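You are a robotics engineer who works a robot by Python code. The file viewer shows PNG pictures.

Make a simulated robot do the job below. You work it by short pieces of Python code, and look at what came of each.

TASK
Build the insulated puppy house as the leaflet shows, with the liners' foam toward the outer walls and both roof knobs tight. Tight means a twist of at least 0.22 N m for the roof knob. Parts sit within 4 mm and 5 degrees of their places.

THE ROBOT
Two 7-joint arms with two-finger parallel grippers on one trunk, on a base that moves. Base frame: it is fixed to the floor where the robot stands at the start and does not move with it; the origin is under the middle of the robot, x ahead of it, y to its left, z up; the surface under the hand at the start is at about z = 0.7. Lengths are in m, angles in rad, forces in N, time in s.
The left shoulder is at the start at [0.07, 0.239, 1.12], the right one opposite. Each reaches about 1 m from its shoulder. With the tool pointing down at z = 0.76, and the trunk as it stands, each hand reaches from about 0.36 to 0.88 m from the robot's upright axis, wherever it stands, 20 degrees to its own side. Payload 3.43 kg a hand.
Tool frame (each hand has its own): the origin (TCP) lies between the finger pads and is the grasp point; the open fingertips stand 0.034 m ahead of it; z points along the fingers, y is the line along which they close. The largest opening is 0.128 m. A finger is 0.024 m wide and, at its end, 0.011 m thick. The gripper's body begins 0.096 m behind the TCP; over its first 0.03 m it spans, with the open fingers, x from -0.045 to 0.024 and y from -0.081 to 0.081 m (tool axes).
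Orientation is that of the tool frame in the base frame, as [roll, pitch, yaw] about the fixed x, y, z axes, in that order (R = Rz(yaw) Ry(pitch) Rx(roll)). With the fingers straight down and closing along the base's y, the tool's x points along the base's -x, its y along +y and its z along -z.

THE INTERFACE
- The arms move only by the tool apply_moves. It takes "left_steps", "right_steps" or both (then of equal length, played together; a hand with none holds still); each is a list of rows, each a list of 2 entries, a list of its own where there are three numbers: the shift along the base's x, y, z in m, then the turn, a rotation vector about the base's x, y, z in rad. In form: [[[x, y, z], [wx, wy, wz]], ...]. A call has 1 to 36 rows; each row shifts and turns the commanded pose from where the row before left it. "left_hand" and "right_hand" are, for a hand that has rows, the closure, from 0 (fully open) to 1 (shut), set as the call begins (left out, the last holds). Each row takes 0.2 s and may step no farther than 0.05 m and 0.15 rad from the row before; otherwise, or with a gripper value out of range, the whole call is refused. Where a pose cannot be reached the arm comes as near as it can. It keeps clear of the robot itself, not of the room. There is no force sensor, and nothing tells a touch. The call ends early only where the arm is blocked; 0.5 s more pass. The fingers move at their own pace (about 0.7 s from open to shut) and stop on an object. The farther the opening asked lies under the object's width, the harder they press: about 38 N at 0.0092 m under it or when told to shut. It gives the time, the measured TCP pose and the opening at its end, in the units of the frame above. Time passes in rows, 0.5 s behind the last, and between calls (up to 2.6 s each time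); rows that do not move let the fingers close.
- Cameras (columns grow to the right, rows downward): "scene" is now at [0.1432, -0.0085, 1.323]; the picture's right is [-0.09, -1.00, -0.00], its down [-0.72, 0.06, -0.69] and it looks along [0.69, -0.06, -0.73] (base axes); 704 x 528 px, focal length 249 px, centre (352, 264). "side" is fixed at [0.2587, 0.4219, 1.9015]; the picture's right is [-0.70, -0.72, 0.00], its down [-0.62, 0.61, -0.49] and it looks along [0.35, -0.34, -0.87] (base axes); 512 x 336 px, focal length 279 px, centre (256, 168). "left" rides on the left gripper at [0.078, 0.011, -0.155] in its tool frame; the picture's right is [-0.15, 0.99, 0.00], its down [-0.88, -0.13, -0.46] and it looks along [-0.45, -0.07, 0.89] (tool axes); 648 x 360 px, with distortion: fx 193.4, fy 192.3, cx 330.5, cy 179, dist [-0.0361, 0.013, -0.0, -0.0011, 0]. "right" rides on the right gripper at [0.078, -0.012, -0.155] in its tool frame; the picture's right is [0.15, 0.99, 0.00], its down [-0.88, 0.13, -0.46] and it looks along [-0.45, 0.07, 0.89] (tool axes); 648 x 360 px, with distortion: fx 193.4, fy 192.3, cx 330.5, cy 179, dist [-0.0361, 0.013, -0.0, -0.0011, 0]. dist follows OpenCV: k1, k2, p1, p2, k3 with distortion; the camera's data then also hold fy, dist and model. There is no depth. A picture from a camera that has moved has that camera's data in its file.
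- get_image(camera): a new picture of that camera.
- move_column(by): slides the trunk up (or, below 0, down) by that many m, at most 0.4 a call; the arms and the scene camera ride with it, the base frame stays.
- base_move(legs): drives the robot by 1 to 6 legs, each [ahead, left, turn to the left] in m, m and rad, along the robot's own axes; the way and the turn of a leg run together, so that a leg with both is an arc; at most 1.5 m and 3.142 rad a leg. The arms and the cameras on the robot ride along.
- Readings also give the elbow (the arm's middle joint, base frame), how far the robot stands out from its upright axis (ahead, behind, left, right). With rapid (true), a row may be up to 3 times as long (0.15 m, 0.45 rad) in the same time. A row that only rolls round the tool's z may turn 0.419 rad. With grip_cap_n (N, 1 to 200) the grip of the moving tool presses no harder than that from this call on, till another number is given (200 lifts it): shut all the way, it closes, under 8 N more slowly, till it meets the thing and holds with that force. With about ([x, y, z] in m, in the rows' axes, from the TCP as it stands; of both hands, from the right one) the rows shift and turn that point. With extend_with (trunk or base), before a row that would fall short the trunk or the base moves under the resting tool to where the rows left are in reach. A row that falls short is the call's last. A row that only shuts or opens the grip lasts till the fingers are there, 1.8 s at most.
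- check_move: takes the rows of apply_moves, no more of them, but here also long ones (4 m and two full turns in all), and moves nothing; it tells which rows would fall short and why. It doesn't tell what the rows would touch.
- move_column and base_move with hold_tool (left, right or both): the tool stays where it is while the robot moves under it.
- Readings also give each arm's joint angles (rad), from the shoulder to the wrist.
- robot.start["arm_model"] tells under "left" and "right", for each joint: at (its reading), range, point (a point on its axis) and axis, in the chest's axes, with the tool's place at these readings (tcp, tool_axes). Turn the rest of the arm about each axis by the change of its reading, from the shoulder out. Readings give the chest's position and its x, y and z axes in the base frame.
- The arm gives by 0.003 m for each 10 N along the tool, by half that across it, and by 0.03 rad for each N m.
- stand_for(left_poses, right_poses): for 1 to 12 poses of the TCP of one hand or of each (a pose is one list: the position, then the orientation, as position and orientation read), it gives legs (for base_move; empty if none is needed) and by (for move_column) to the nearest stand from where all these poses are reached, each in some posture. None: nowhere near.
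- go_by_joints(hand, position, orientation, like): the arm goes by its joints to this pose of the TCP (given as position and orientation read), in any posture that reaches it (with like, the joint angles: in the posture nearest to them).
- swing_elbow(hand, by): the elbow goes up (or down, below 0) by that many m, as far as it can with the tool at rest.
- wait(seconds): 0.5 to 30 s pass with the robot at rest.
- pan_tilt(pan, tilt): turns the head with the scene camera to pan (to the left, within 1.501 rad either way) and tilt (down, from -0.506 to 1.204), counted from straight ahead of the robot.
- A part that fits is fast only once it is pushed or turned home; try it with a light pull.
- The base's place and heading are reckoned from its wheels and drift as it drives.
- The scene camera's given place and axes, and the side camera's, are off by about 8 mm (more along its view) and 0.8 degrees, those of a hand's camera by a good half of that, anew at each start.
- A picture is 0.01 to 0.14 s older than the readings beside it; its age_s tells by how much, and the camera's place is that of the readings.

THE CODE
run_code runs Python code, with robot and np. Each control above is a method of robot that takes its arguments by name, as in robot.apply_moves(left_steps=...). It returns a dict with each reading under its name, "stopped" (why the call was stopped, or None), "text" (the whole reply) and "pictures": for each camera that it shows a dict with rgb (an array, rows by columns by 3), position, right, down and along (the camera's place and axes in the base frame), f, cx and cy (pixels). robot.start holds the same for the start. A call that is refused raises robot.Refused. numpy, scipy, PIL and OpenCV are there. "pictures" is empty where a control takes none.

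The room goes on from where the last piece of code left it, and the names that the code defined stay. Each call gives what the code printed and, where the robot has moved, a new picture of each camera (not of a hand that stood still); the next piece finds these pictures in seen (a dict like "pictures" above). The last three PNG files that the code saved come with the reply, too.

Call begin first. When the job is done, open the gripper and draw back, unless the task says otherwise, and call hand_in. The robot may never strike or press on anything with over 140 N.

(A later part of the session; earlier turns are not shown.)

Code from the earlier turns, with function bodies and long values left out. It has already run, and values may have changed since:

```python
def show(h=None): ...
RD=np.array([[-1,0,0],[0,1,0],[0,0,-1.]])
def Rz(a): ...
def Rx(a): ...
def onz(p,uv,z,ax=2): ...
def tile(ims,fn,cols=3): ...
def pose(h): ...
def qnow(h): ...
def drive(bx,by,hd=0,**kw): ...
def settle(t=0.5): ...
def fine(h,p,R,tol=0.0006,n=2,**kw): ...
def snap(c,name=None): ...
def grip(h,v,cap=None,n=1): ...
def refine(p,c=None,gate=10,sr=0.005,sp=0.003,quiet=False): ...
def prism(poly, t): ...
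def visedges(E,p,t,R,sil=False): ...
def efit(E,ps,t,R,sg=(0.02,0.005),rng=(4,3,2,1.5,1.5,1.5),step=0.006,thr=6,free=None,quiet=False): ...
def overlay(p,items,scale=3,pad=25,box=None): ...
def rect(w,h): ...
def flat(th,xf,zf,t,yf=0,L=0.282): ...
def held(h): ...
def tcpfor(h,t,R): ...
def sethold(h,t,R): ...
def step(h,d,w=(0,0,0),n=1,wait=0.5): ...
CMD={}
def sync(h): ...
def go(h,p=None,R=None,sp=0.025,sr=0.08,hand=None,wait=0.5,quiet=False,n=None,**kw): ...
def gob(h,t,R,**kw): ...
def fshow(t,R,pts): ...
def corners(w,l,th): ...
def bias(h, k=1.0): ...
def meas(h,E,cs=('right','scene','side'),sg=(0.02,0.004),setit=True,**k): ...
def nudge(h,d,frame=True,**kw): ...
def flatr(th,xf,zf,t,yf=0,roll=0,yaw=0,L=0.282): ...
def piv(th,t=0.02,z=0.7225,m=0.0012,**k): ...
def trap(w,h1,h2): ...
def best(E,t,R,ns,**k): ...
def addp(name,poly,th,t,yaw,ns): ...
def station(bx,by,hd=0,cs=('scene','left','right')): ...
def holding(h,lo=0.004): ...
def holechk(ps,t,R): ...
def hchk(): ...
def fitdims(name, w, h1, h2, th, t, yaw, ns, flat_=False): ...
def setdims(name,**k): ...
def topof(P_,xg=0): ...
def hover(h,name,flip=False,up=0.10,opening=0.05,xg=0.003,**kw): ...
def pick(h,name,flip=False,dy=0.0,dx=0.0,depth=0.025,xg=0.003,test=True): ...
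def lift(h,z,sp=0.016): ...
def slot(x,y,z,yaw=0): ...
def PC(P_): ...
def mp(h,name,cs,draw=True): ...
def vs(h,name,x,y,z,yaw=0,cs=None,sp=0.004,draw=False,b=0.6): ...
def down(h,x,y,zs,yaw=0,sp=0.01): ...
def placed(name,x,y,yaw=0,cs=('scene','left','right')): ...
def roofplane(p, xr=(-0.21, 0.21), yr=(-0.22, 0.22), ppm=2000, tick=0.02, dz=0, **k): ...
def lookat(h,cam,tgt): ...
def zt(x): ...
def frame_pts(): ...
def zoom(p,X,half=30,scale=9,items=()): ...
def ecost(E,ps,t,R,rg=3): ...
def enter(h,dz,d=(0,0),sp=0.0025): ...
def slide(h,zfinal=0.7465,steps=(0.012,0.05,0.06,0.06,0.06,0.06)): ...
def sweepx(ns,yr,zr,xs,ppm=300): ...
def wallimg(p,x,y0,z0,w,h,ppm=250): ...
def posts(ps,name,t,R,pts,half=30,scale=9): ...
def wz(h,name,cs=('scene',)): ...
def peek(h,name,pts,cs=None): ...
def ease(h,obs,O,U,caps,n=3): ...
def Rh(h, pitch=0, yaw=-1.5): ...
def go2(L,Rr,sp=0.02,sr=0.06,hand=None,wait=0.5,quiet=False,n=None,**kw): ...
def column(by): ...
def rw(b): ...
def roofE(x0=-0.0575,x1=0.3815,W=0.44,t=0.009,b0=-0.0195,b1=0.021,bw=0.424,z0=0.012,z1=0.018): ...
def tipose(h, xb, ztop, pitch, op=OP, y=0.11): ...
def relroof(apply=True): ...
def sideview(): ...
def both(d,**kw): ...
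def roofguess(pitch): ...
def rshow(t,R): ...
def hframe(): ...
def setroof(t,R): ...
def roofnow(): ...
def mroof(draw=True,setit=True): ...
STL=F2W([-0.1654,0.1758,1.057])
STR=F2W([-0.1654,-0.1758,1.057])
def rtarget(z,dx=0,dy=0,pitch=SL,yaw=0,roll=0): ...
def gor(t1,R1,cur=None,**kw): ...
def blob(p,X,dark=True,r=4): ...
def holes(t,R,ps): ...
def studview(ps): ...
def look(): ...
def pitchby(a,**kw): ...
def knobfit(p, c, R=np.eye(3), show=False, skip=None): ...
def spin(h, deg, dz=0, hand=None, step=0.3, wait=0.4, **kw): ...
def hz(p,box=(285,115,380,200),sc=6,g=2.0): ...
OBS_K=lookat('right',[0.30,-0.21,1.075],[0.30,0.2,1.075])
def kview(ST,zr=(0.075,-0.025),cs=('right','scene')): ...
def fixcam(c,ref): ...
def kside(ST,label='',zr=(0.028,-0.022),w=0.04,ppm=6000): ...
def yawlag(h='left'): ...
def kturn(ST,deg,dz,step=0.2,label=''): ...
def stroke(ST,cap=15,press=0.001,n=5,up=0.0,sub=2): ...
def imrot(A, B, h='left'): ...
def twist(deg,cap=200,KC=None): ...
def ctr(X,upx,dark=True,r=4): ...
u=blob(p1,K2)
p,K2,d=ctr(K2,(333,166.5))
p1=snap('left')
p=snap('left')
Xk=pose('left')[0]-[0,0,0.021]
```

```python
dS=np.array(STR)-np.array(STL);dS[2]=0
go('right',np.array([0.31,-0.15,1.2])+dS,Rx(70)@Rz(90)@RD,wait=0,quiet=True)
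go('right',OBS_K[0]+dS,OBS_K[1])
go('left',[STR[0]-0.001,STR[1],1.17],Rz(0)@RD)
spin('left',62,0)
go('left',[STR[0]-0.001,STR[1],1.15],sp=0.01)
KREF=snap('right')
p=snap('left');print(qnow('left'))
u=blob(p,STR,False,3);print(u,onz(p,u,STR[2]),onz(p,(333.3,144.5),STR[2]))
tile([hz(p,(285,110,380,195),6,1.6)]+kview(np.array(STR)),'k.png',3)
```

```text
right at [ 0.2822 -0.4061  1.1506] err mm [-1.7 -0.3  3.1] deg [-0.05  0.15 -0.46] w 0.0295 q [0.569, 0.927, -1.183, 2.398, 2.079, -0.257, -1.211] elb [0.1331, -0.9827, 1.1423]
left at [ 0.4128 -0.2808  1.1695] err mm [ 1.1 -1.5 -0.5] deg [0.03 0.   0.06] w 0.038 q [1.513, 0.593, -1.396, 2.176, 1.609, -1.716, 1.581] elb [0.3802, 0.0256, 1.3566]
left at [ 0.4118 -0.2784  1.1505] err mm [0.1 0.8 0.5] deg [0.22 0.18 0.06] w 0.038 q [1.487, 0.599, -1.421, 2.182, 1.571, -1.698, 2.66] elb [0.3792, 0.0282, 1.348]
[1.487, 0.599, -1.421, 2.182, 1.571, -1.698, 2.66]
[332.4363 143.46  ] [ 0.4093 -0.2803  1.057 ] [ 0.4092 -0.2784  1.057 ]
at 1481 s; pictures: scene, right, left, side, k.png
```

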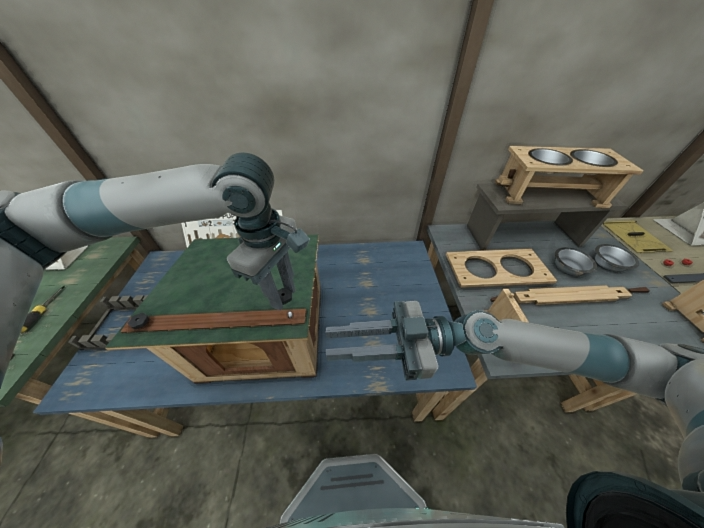

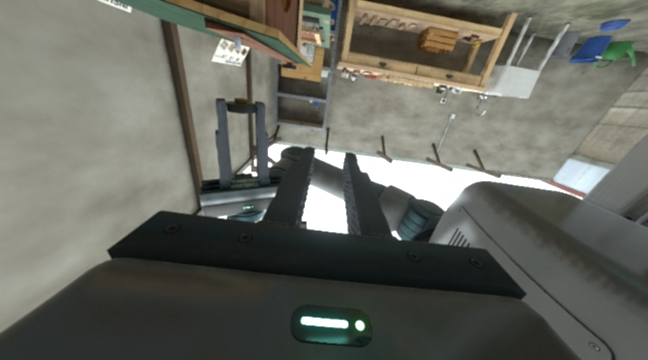

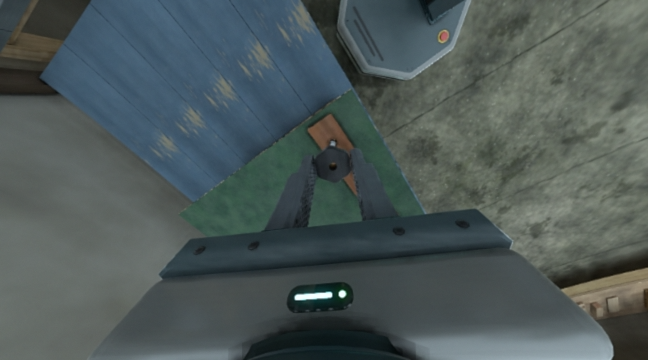

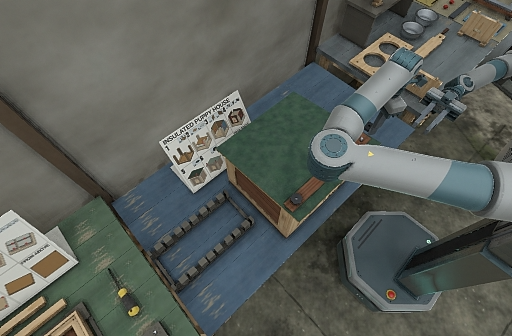

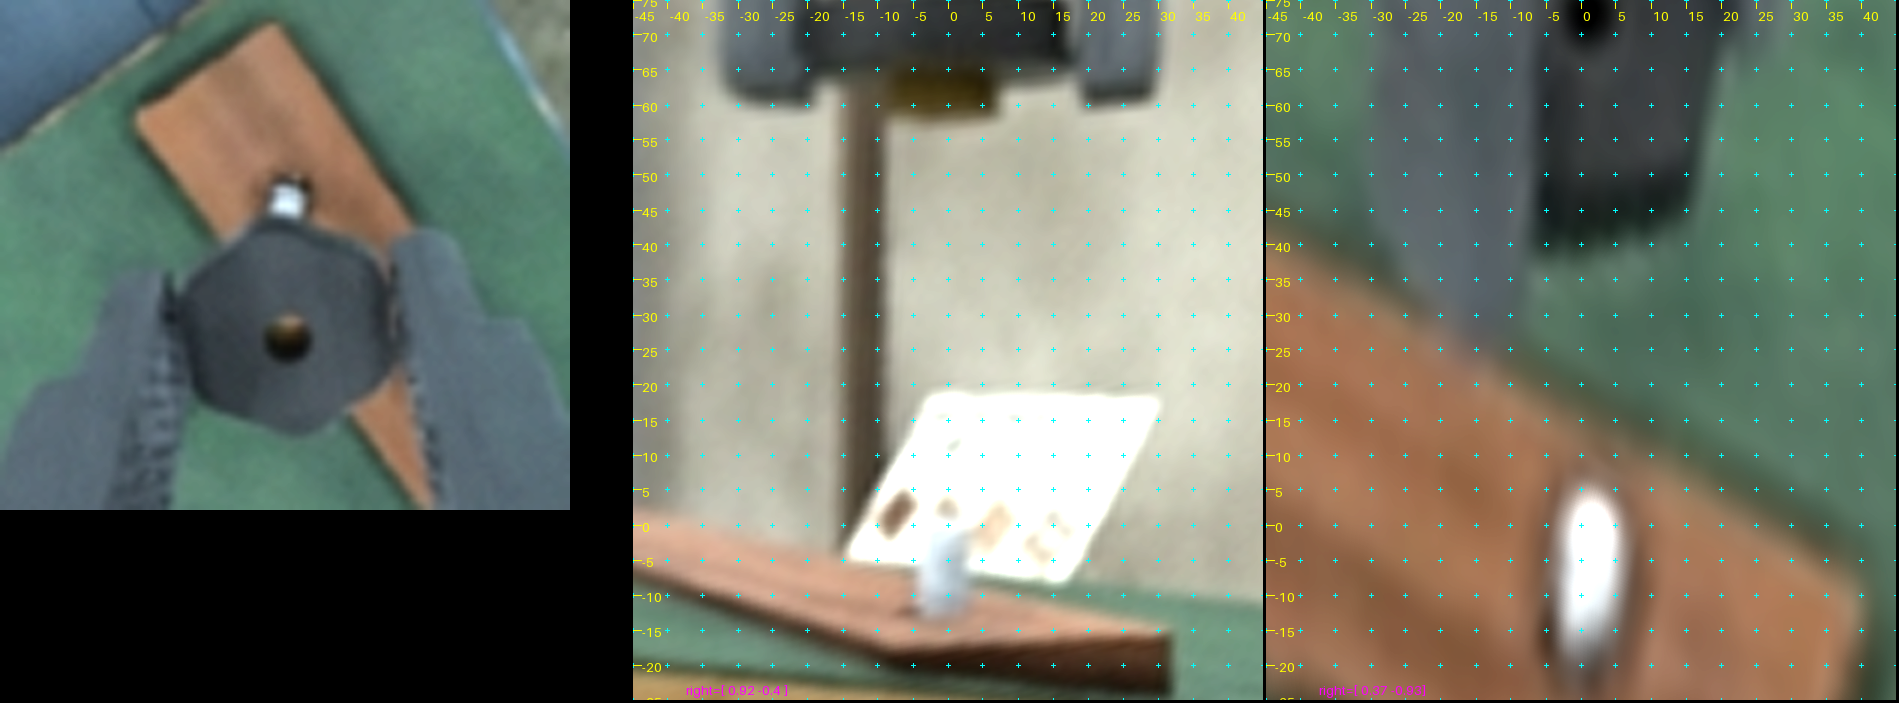

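```python
nudge('left',[0.0002,-0.0008,-0.03],frame=False,sp=0.008,wait=0,quiet=True)
nudge('left',[0,0,-0.02],frame=False,sp=0.005)
STR=np.array(STR)
p=snap('left')
tile(kview(STR,(0.045,-0.02))+[hz(p,(285,110,380,195),5,1.6)],'k.png',3)
```

```text
left at [ 0.4112 -0.2795  1.0999] err mm [-0.6  0.5 -0.1] deg [0.22 0.18 0.06] w 0.038 q [1.41, 0.602, -1.485, 2.178, 1.457, -1.646, 2.648] elb [0.3759, 0.0276, 1.3201]
at 1484 s; pictures: scene, left, side, k.png
```

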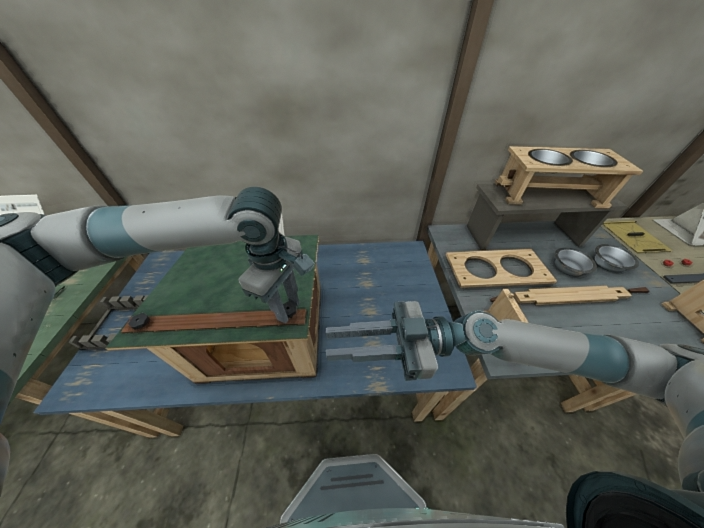

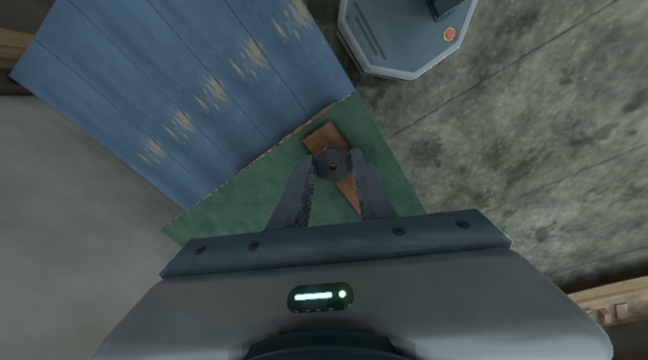

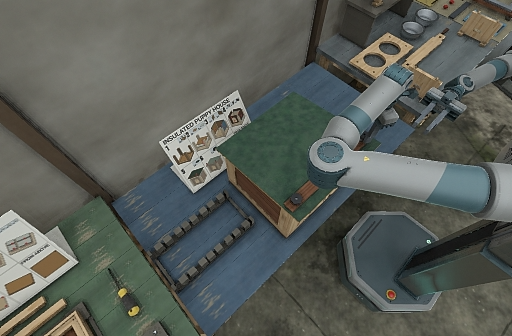

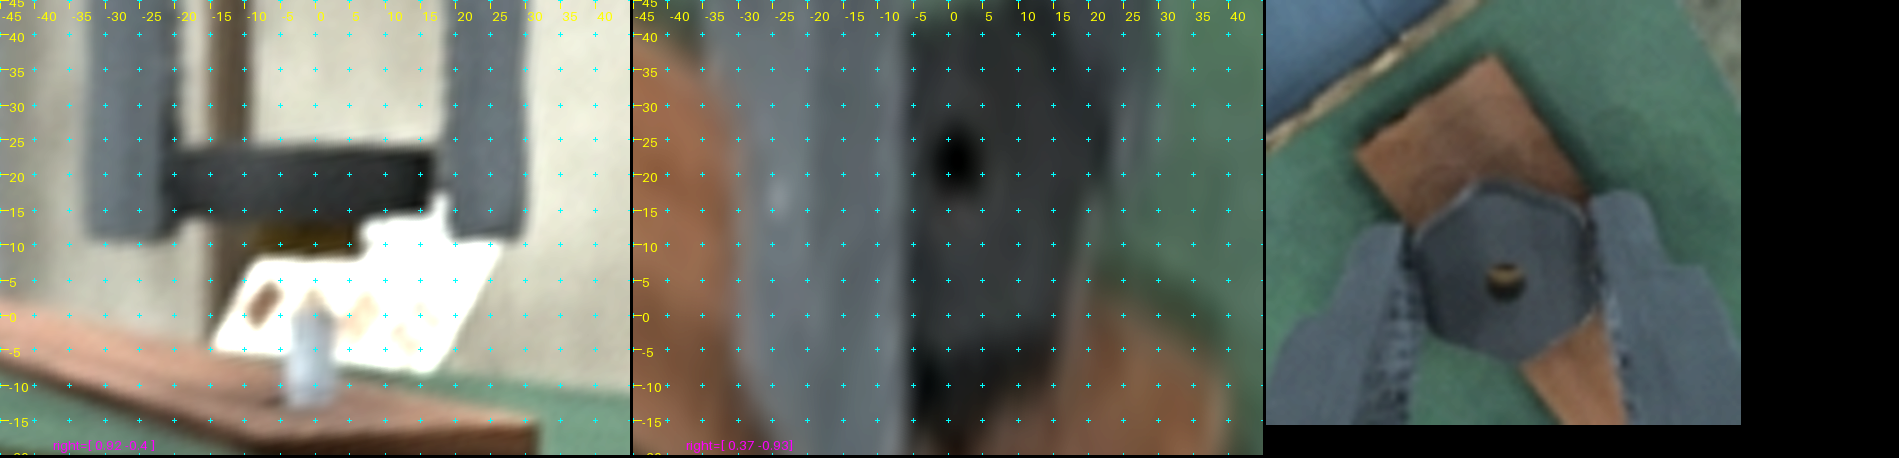

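```python
KREF=snap('right')
nudge('left',[0.0003,0,-0.006],frame=False,sp=0.003)
ims=[kside(STR,'-6')]
for k in range(3):
    nudge('left',[0,0,-0.002],frame=False,sp=0.002)
    ims.append(kside(STR,str(-8-2*k)))
tile(ims,'k.png',4)
```

```text
left at [ 0.4108 -0.2813  1.094 ] err mm [-1.4 -1.3 -0. ] deg [0.22 0.18 0.06] w 0.038 q [1.398, 0.597, -1.492, 2.173, 1.442, -1.641, 2.646] elb [0.3749, 0.0237, 1.3136]
left at [ 0.4109 -0.2811  1.094 ] err mm [-1.3 -1.1  2. ] deg [0.12 0.23 0.06] w 0.038 q [1.398, 0.599, -1.491, 2.171, 1.442, -1.639, 2.644] elb [0.3745, 0.0242, 1.3113]
left at [ 0.411  -0.2812  1.0939] err mm [-1.2 -1.2  3.9] deg [0.33 0.12 0.06] w 0.038 q [1.398, 0.597, -1.492, 2.169, 1.442, -1.641, 2.646] elb [0.3763, 0.0266, 1.3151]
left at [ 0.4108 -0.2812  1.0939] err mm [-1.4 -1.2  5.9] deg [ 0.27 -0.1   0.01] w 0.038 q [1.398, 0.599, -1.492, 2.173, 1.436, -1.639, 2.646] elb [0.3735, 0.0273, 1.3128]
at 1489 s; pictures: scene, right, left, side, k.png
```

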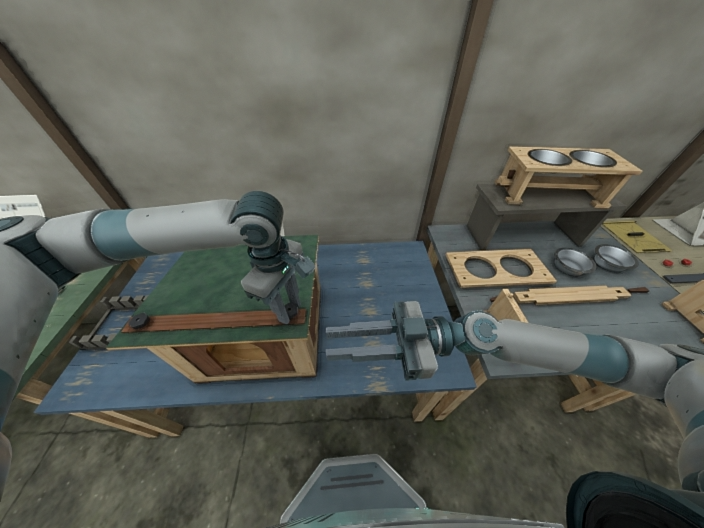

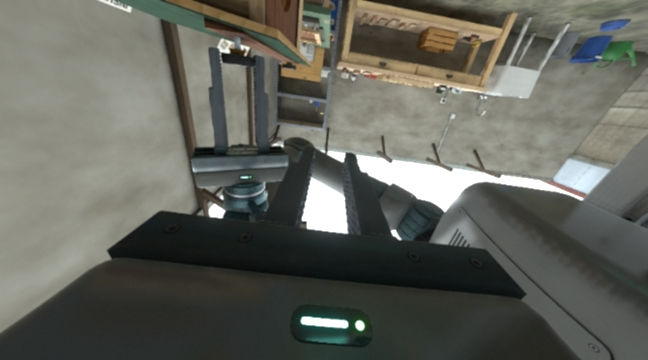

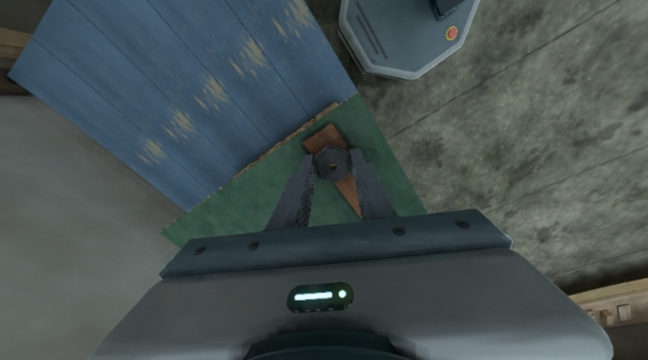

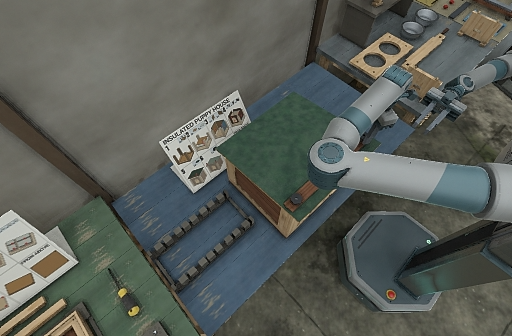

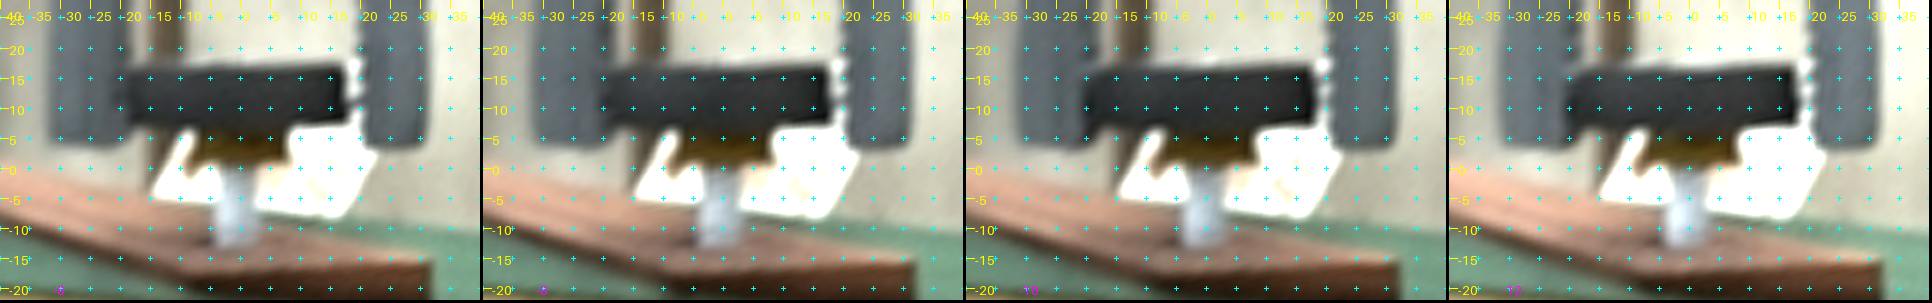

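```python
a=kview(STR,(0.035,-0.02))
nudge('left',[0,0,0.009],frame=False,sp=0.004)
b=kview(STR,(0.035,-0.02))
tile(a+b,'k.png',2)
```

```text
left at [ 0.4119 -0.2801  1.0972] err mm [-0.2 -0.1  0.2] deg [0.3  0.07 0.01] w 0.038 q [1.403, 0.6, -1.487, 2.173, 1.449, -1.644, 2.644] elb [0.375, 0.0286, 1.3163]
at 1490 s; pictures: scene, right, left, side, k.png
```

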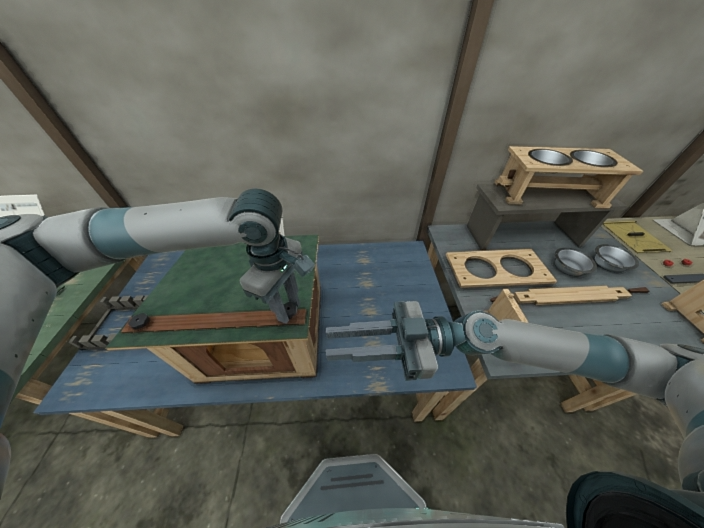

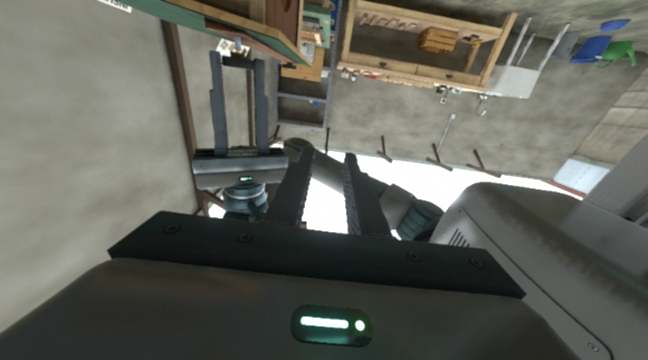

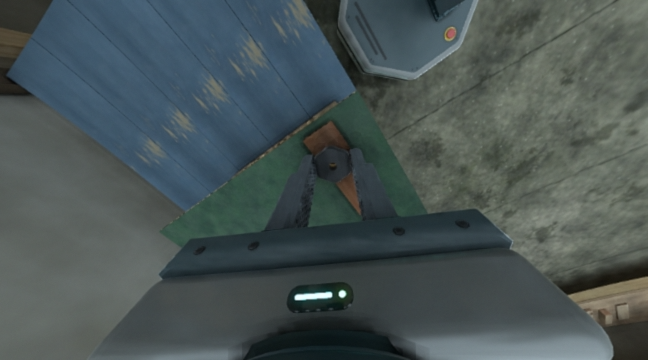

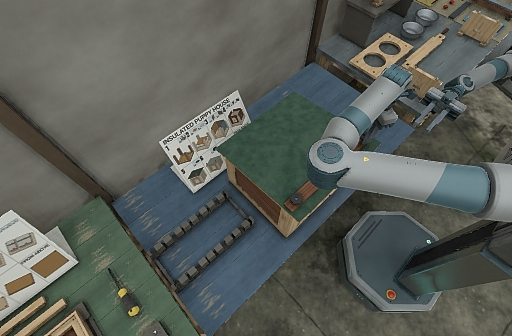

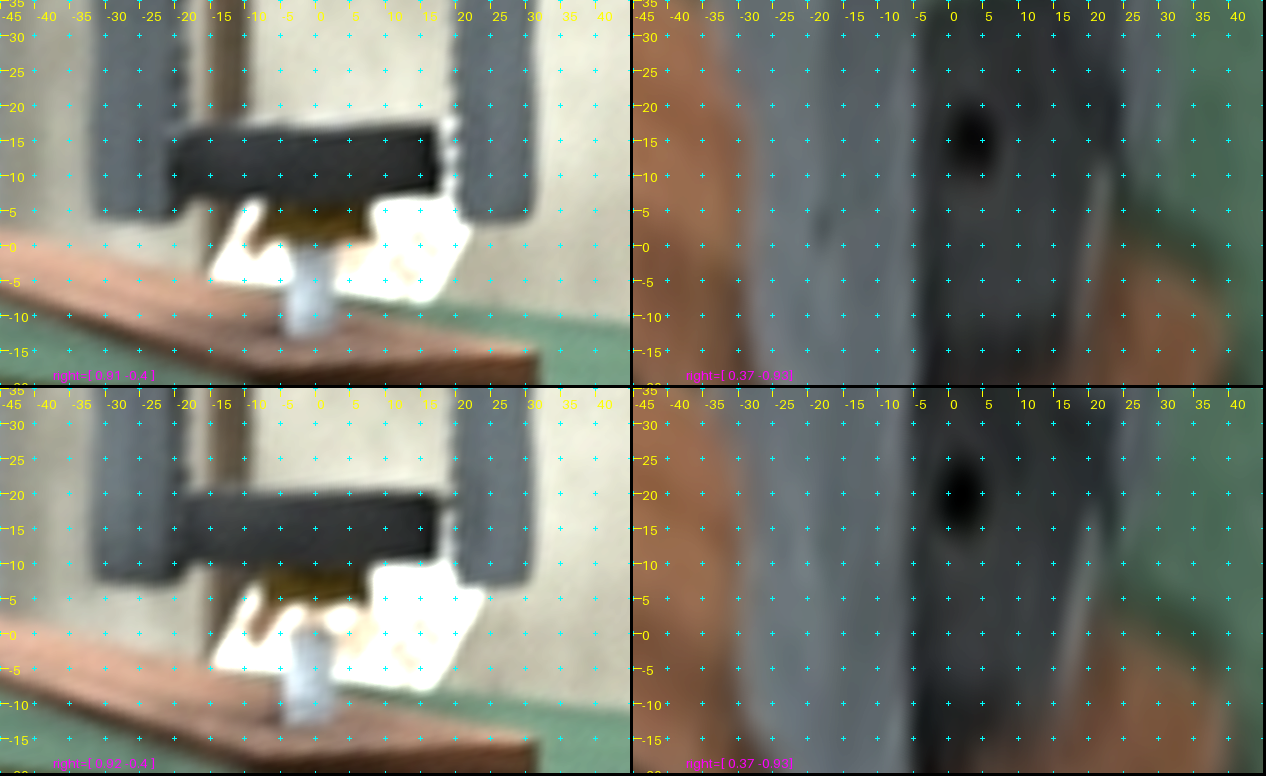

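```python
nudge('left',[0,0.0014,0],frame=False)
ims=[]
for k in range(3):
    nudge('left',[0,0,-0.002],frame=False,sp=0.002)
    ims+=kview(STR,(0.028,-0.018))
tile([ims[0],ims[2],ims[4],ims[1],ims[3],ims[5]],'k.png',3)
```

```text
left at [ 0.411  -0.2776  1.0969] err mm [-1.1  1.  -0.1] deg [0.3  0.07 0.01] w 0.038 q [1.401, 0.606, -1.485, 2.176, 1.449, -1.644, 2.642] elb [0.3716, 0.03, 1.3144]
left at [ 0.4108 -0.2771  1.0958] err mm [-1.3  1.5  0.8] deg [0.3  0.07 0.01] w 0.038 q [1.4, 0.606, -1.487, 2.178, 1.445, -1.642, 2.644] elb [0.3704, 0.03, 1.3117]
left at [ 0.4135 -0.2778  1.0932] err mm [1.3 0.8 0.2] deg [0.2  0.13 0.01] w 0.038 q [1.396, 0.607, -1.489, 2.173, 1.442, -1.639, 2.635] elb [0.3743, 0.0307, 1.3145]
left at [ 0.4135 -0.2777  1.0931] err mm [1.4 0.9 2.1] deg [0.17 0.08 0.01] w 0.038 q [1.395, 0.607, -1.487, 2.173, 1.442, -1.639, 2.635] elb [0.3701, 0.0332, 1.3137]
at 1495 s; pictures: scene, left, side, k.png
```

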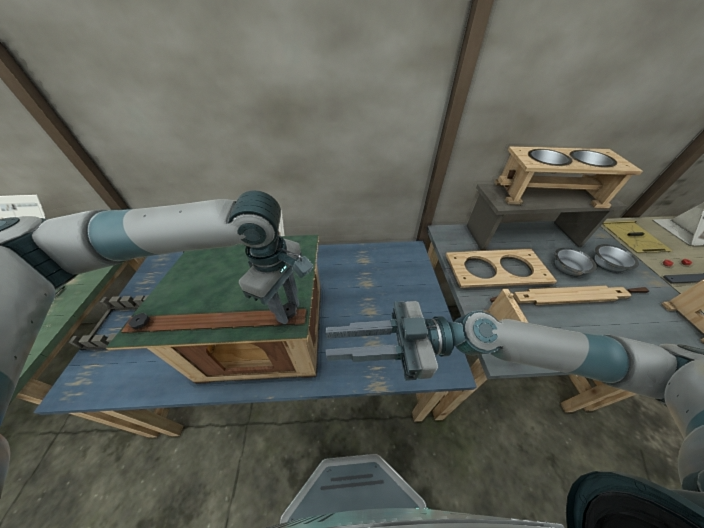

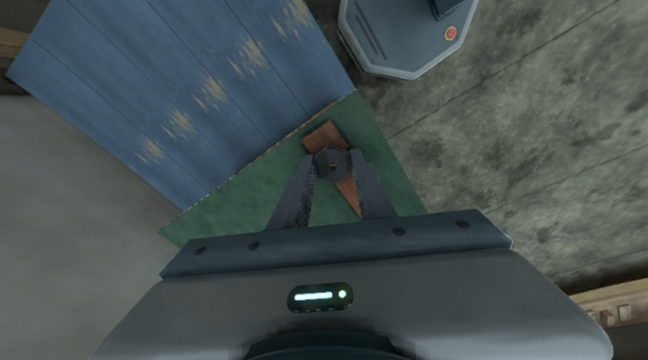

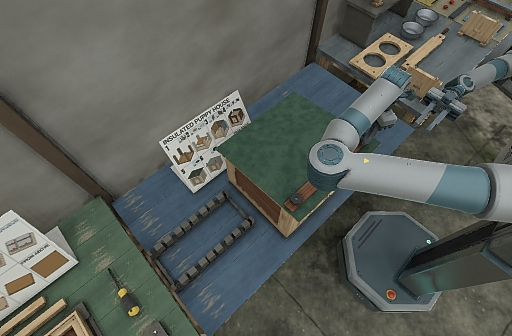

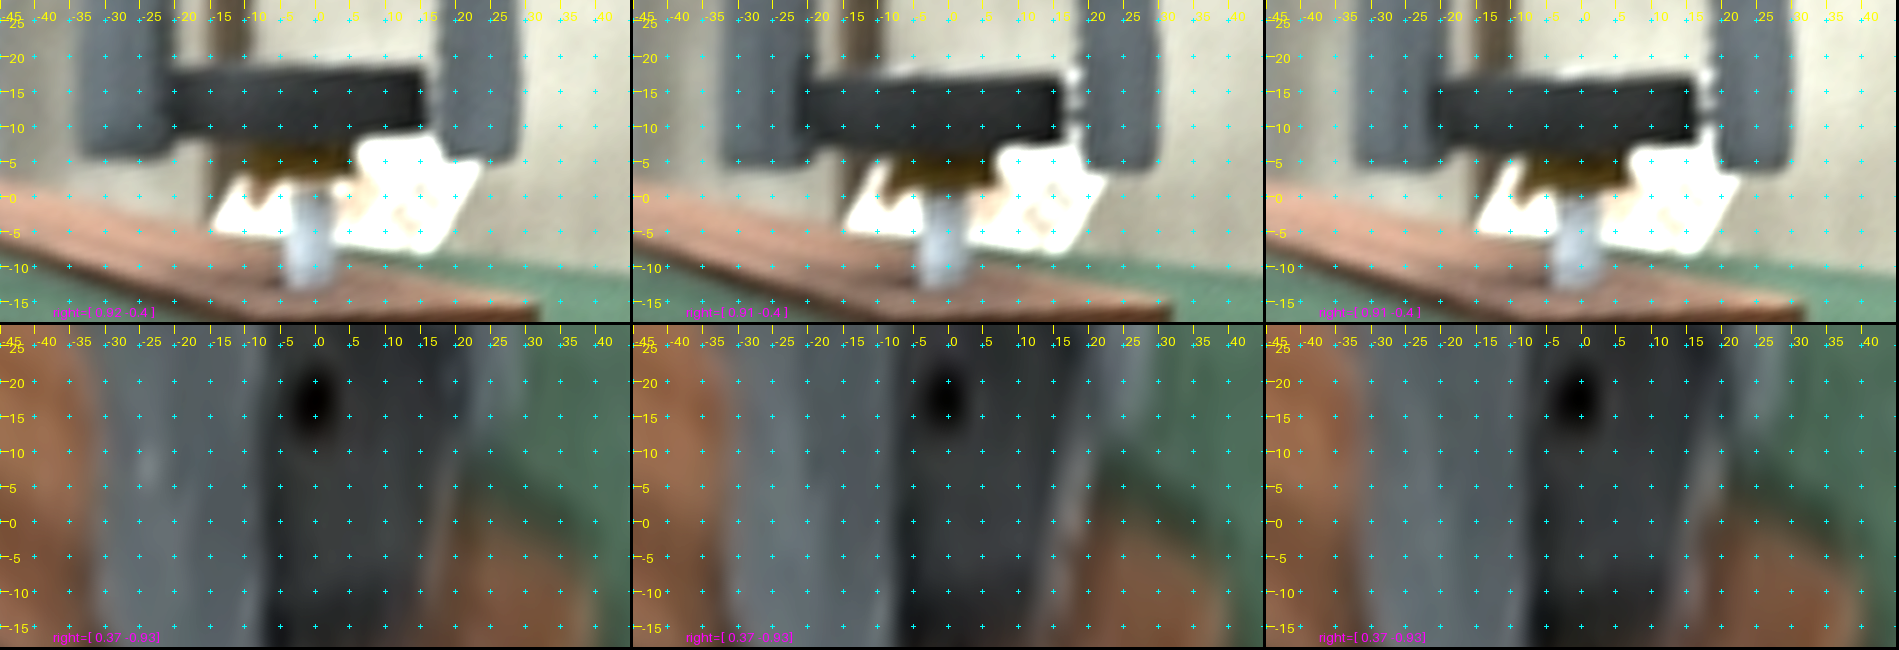

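```python
ims=[];z0=pose('left')[0][2]
for k in range(3):
    nudge('left',[0.0001,-0.0006,0],frame=False)
    ims+=kview(STR,(0.028,-0.018))
    if pose('left')[0][2]<z0-0.0012: break
tile(ims[0::2]+ims[1::2],'k.png',len(ims)//2)
```

```text
left at [ 0.4136 -0.2778  1.0931] err mm [1.3 1.4 2.1] deg [0.3  0.07 0.01] w 0.038 q [1.396, 0.606, -1.489, 2.171, 1.442, -1.641, 2.637] elb [0.3731, 0.0306, 1.313]
left at [ 0.4116 -0.2804  1.0918] err mm [-0.8 -0.6  0.8] deg [0.3  0.07 0.01] w 0.038 q [1.393, 0.602, -1.491, 2.171, 1.438, -1.641, 2.641] elb [0.3746, 0.0304, 1.3137]
at 1497 s; pictures: scene, side, k.png
```

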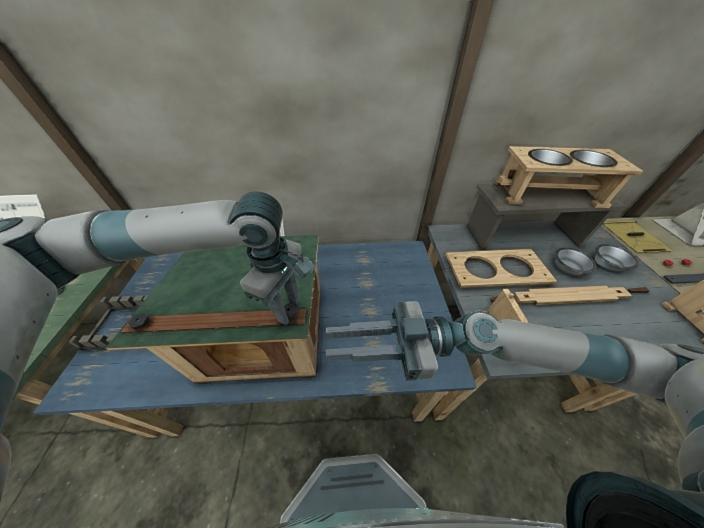

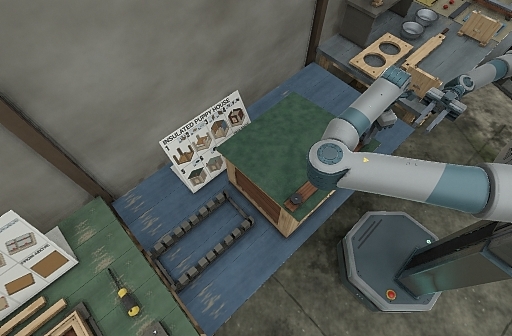

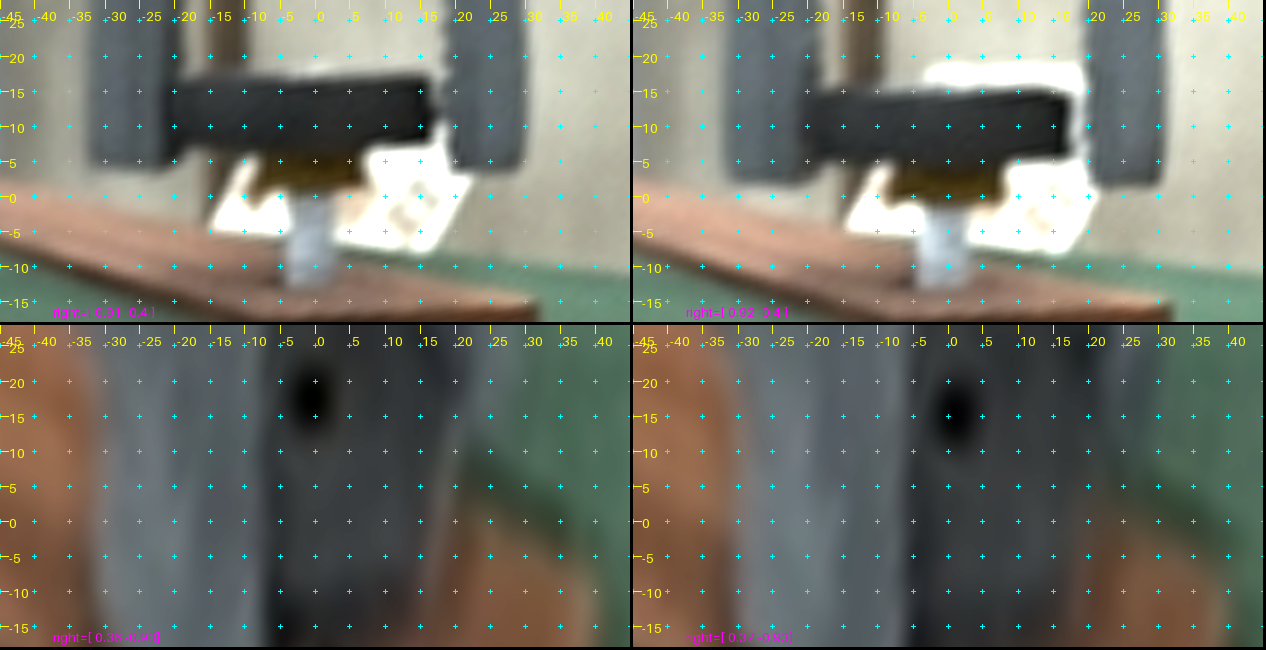

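```python
ims=[]
for k in range(4):
    nudge('left',[0,0,-0.002],frame=False,sp=0.002)
    ims.append(kside(STR,str(k)))
tile(ims,'k.png',4)
```

```text
left at [ 0.4122 -0.2783  1.0892] err mm [-0.2  1.5  0.2] deg [0.3  0.07 0.01] w 0.038 q [1.388, 0.602, -1.494, 2.171, 1.429, -1.637, 2.641] elb [0.3725, 0.0273, 1.3094]
left at [ 0.412  -0.2792  1.0855] err mm [-0.4  0.6 -1.5] deg [0.2  0.13 0.01] w 0.038 q [1.384, 0.604, -1.496, 2.171, 1.426, -1.634, 2.637] elb [0.3732, 0.0315, 1.3074]
left at [ 0.4111 -0.2784  1.0846] err mm [-1.3  1.4 -0.4] deg [0.33 0.13 0.18] w 0.038 q [1.382, 0.602, -1.496, 2.169, 1.422, -1.635, 2.639] elb [0.3771, 0.0285, 1.3093]
left at [ 0.4111 -0.2784  1.0846] err mm [-1.3  1.4  1.6] deg [0.25 0.1  0.12] w 0.038 q [1.382, 0.602, -1.496, 2.168, 1.422, -1.635, 2.637] elb [0.3771, 0.0285, 1.3093]
at 1503 s; pictures: scene, left, side, k.png
```

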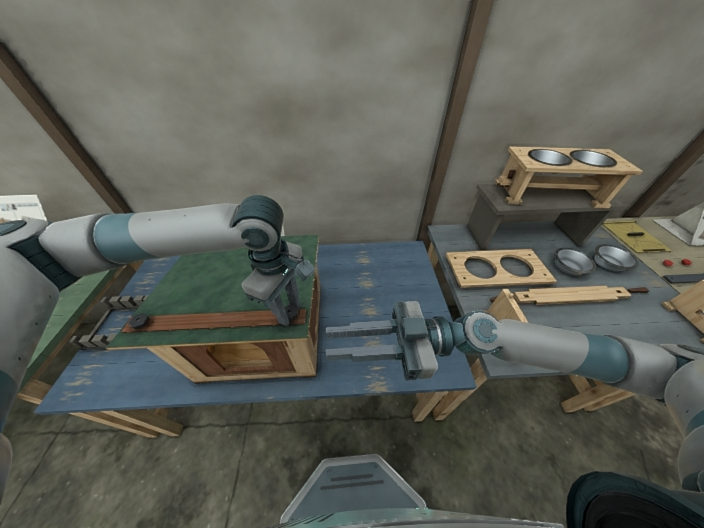

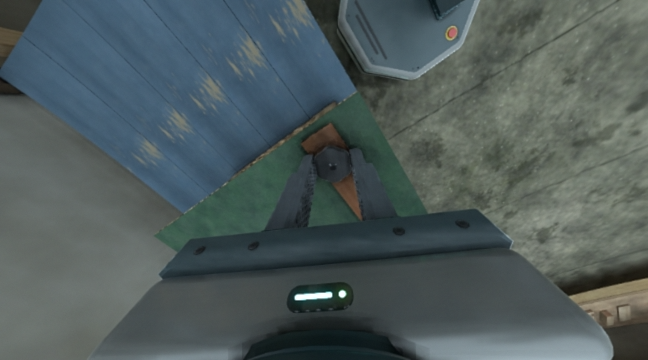

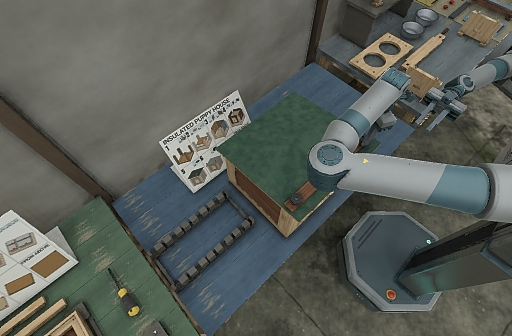

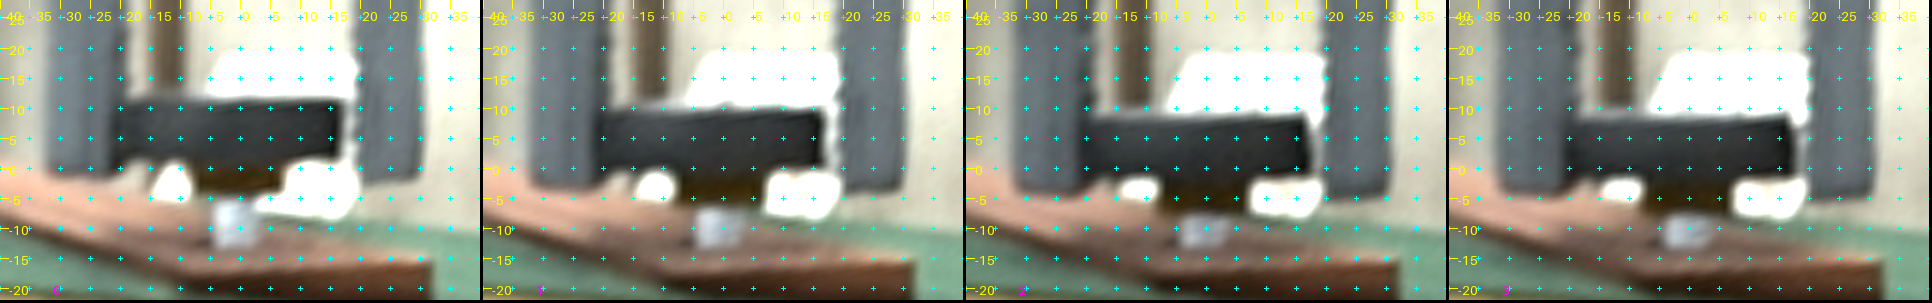

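```python
ims=[kside(STR,'0')]
for k in range(5):
    kturn(STR,-60,-0.0002)
    if abs(yawlag()[2])>1.0: print('resist');break
ims.append(kside(STR,'300'))
nudge('left',[0,0,0.001],frame=False,quiet=True)
grip('left',1-0.052/0.128);settle(0.5)
spin('left',300,0)
ims.append(kside(STR,'open'));p=snap('left');ims.append(hz(p,(285,115,380,200),4,1.8))
print(pose('left')[0],CMD['left'][0])
tile(ims,'k.png',4)
```

```text
turn -60 z 1.0844 cmd 1.0828 lag [ 0.15 -0.11  0.12] w 0.038 q7 1.597
turn -60 z 1.0848 cmd 1.0826 lag [-0.   -0.11  0.25] w 0.038 q7 0.56
turn -60 z 1.0846 cmd 1.0824 lag [-0.25  0.03  0.26] w 0.038 q7 -0.485
turn -60 z 1.0844 cmd 1.0822 lag [-0.22  0.28  0.27] w 0.038 q7 -1.531
turn -60 z 1.084 cmd 1.082 lag [0.04 0.27 0.22] w 0.038 q7 -2.578
left width 0.0519 [ 0.4117 -0.2776  1.0841]
[ 0.41   -0.2783  1.0841] [ 0.4124 -0.2798  1.083 ]
at 1521 s; pictures: scene, right, left, side, k.png
```

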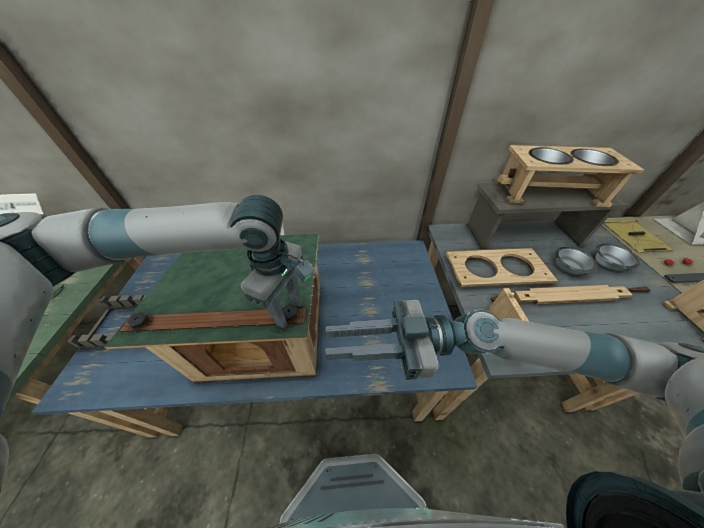

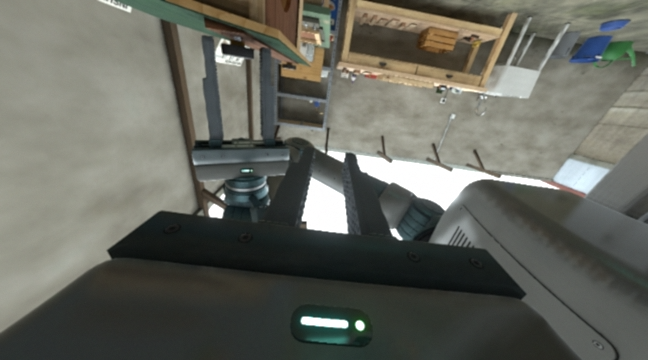

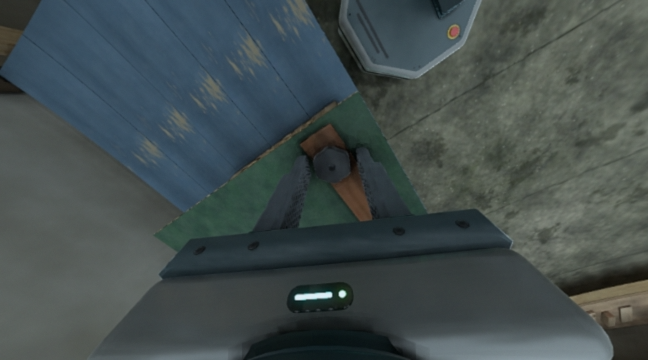

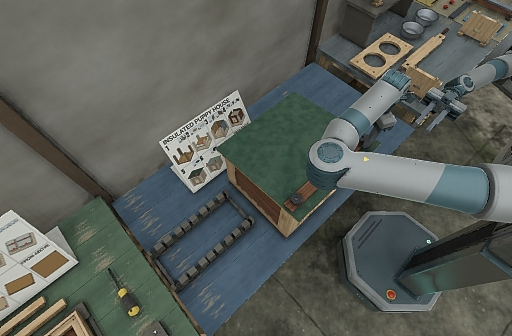

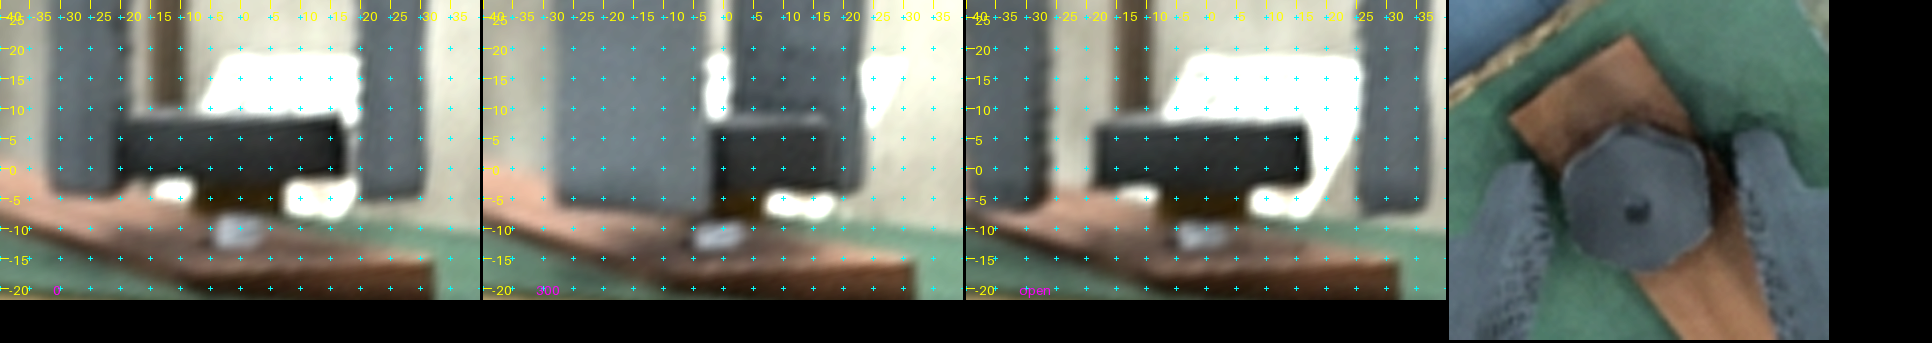

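```python
def run300(ST,cap=25,sub=1,dz=-0.00018):
    grip('left',1,cap=cap,n=3);settle(0.5);y0=yawlag()[2];res=False;tot=0
    for k in range(5*sub):
        kturn(ST,-60/sub,dz/sub,step=0.18);tot+=60/sub
        if yawlag()[2]>0.75: print('RESIST');res=True;break
    L=snap('left')
    grip('left',1-0.052/0.128);settle(0.6)
    B=snap('left');d=imrot(B,L);print('twist ~ %.2f'%(np.radians(d)/0.03))
    spin('left',tot,0)
    return [kside(ST,'open'),hz(snap('left'),(285,115,380,200),4,1.8)],res
ims=[]
for s_ in range(3):
    v,res=run300(STR);ims+=v
    if res: break
print(pose('left')[0],CMD['left'][0])
tile(ims[0::2]+ims[1::2],'k.png',len(ims)//2)
```

```text
left width 0.0381 [ 0.4122 -0.2796  1.0827]
turn -60.0 z 1.0825 cmd 1.0828 lag [-0.08 -0.18  0.18] w 0.0381 q7 1.604
turn -60.0 z 1.0823 cmd 1.0826 lag [-0.18  0.06  0.19] w 0.0381 q7 0.56
turn -60.0 z 1.0828 cmd 1.0825 lag [-0.08  0.21  0.2 ] w 0.0381 q7 -0.485
turn -60.0 z 1.0825 cmd 1.0823 lag [-0.1   0.11  0.56] w 0.0381 q7 -1.525
turn -60.0 z 1.0823 cmd 1.0821 lag [0.05 0.14 0.34] w 0.0381 q7 -2.573
left width 0.0522 [ 0.4113 -0.2782  1.084 ]
n 113 rot deg [-0.06 -0.06 -0.05] shift mm [-0.6 -0.2  0.1] res 0.135
twist ~ -0.03
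left width 0.0383 [ 0.4119 -0.2782  1.0848]
turn -60.0 z 1.0829 cmd 1.0819 lag [ 0.27 -0.28  0.07] w 0.0383 q7 1.606
turn -60.0 z 1.0826 cmd 1.0817 lag [-0.05 -0.14  0.25] w 0.0383 q7 0.562
turn -60.0 z 1.0823 cmd 1.0816 lag [-0.25  0.03  0.32] w 0.0383 q7 -0.48
turn -60.0 z 1.0831 cmd 1.0814 lag [-0.16  0.22  0.33] w 0.0383 q7 -1.527
turn -60.0 z 1.0829 cmd 1.0812 lag [0.29 0.29 0.11] w 0.0383 q7 -2.576
left width 0.0524 [ 0.413  -0.2783  1.0835]
n 127 rot deg [0.02 0.41 0.01] shift mm [-1.4  0.2  0.1] res 0.087
twist ~ 0.01
left width 0.0381 [ 0.4113 -0.2782  1.0826]
turn -60.0 z 1.0824 cmd 1.081 lag [-0.03 -0.23  0.42] w 0.0381 q7 1.613
turn -60.0 z 1.0829 cmd 1.0808 lag [-0.2  -0.44  0.02] w 0.0381 q7 0.565
turn -60.0 z 1.0827 cmd 1.0807 lag [-0.3   0.05  0.26] w 0.0381 q7 -0.48
turn -60.0 z 1.0825 cmd 1.0805 lag [0.07 0.52 0.1 ] w 0.0381 q7 -1.534
turn -60.0 z 1.0813 cmd 1.0803 lag [0.36 0.18 0.05] w 0.0381 q7 -2.574
left width 0.052 [ 0.4122 -0.2784  1.0832]
n 137 rot deg [-0.03 -0.06 -0.  ] shift mm [-0.6 -0.5 -0.3] res 0.036
twist ~ -0.00
[ 0.4123 -0.2792  1.0823] [ 0.4124 -0.2798  1.0803]
at 1579 s; pictures: scene, side, k.png
```

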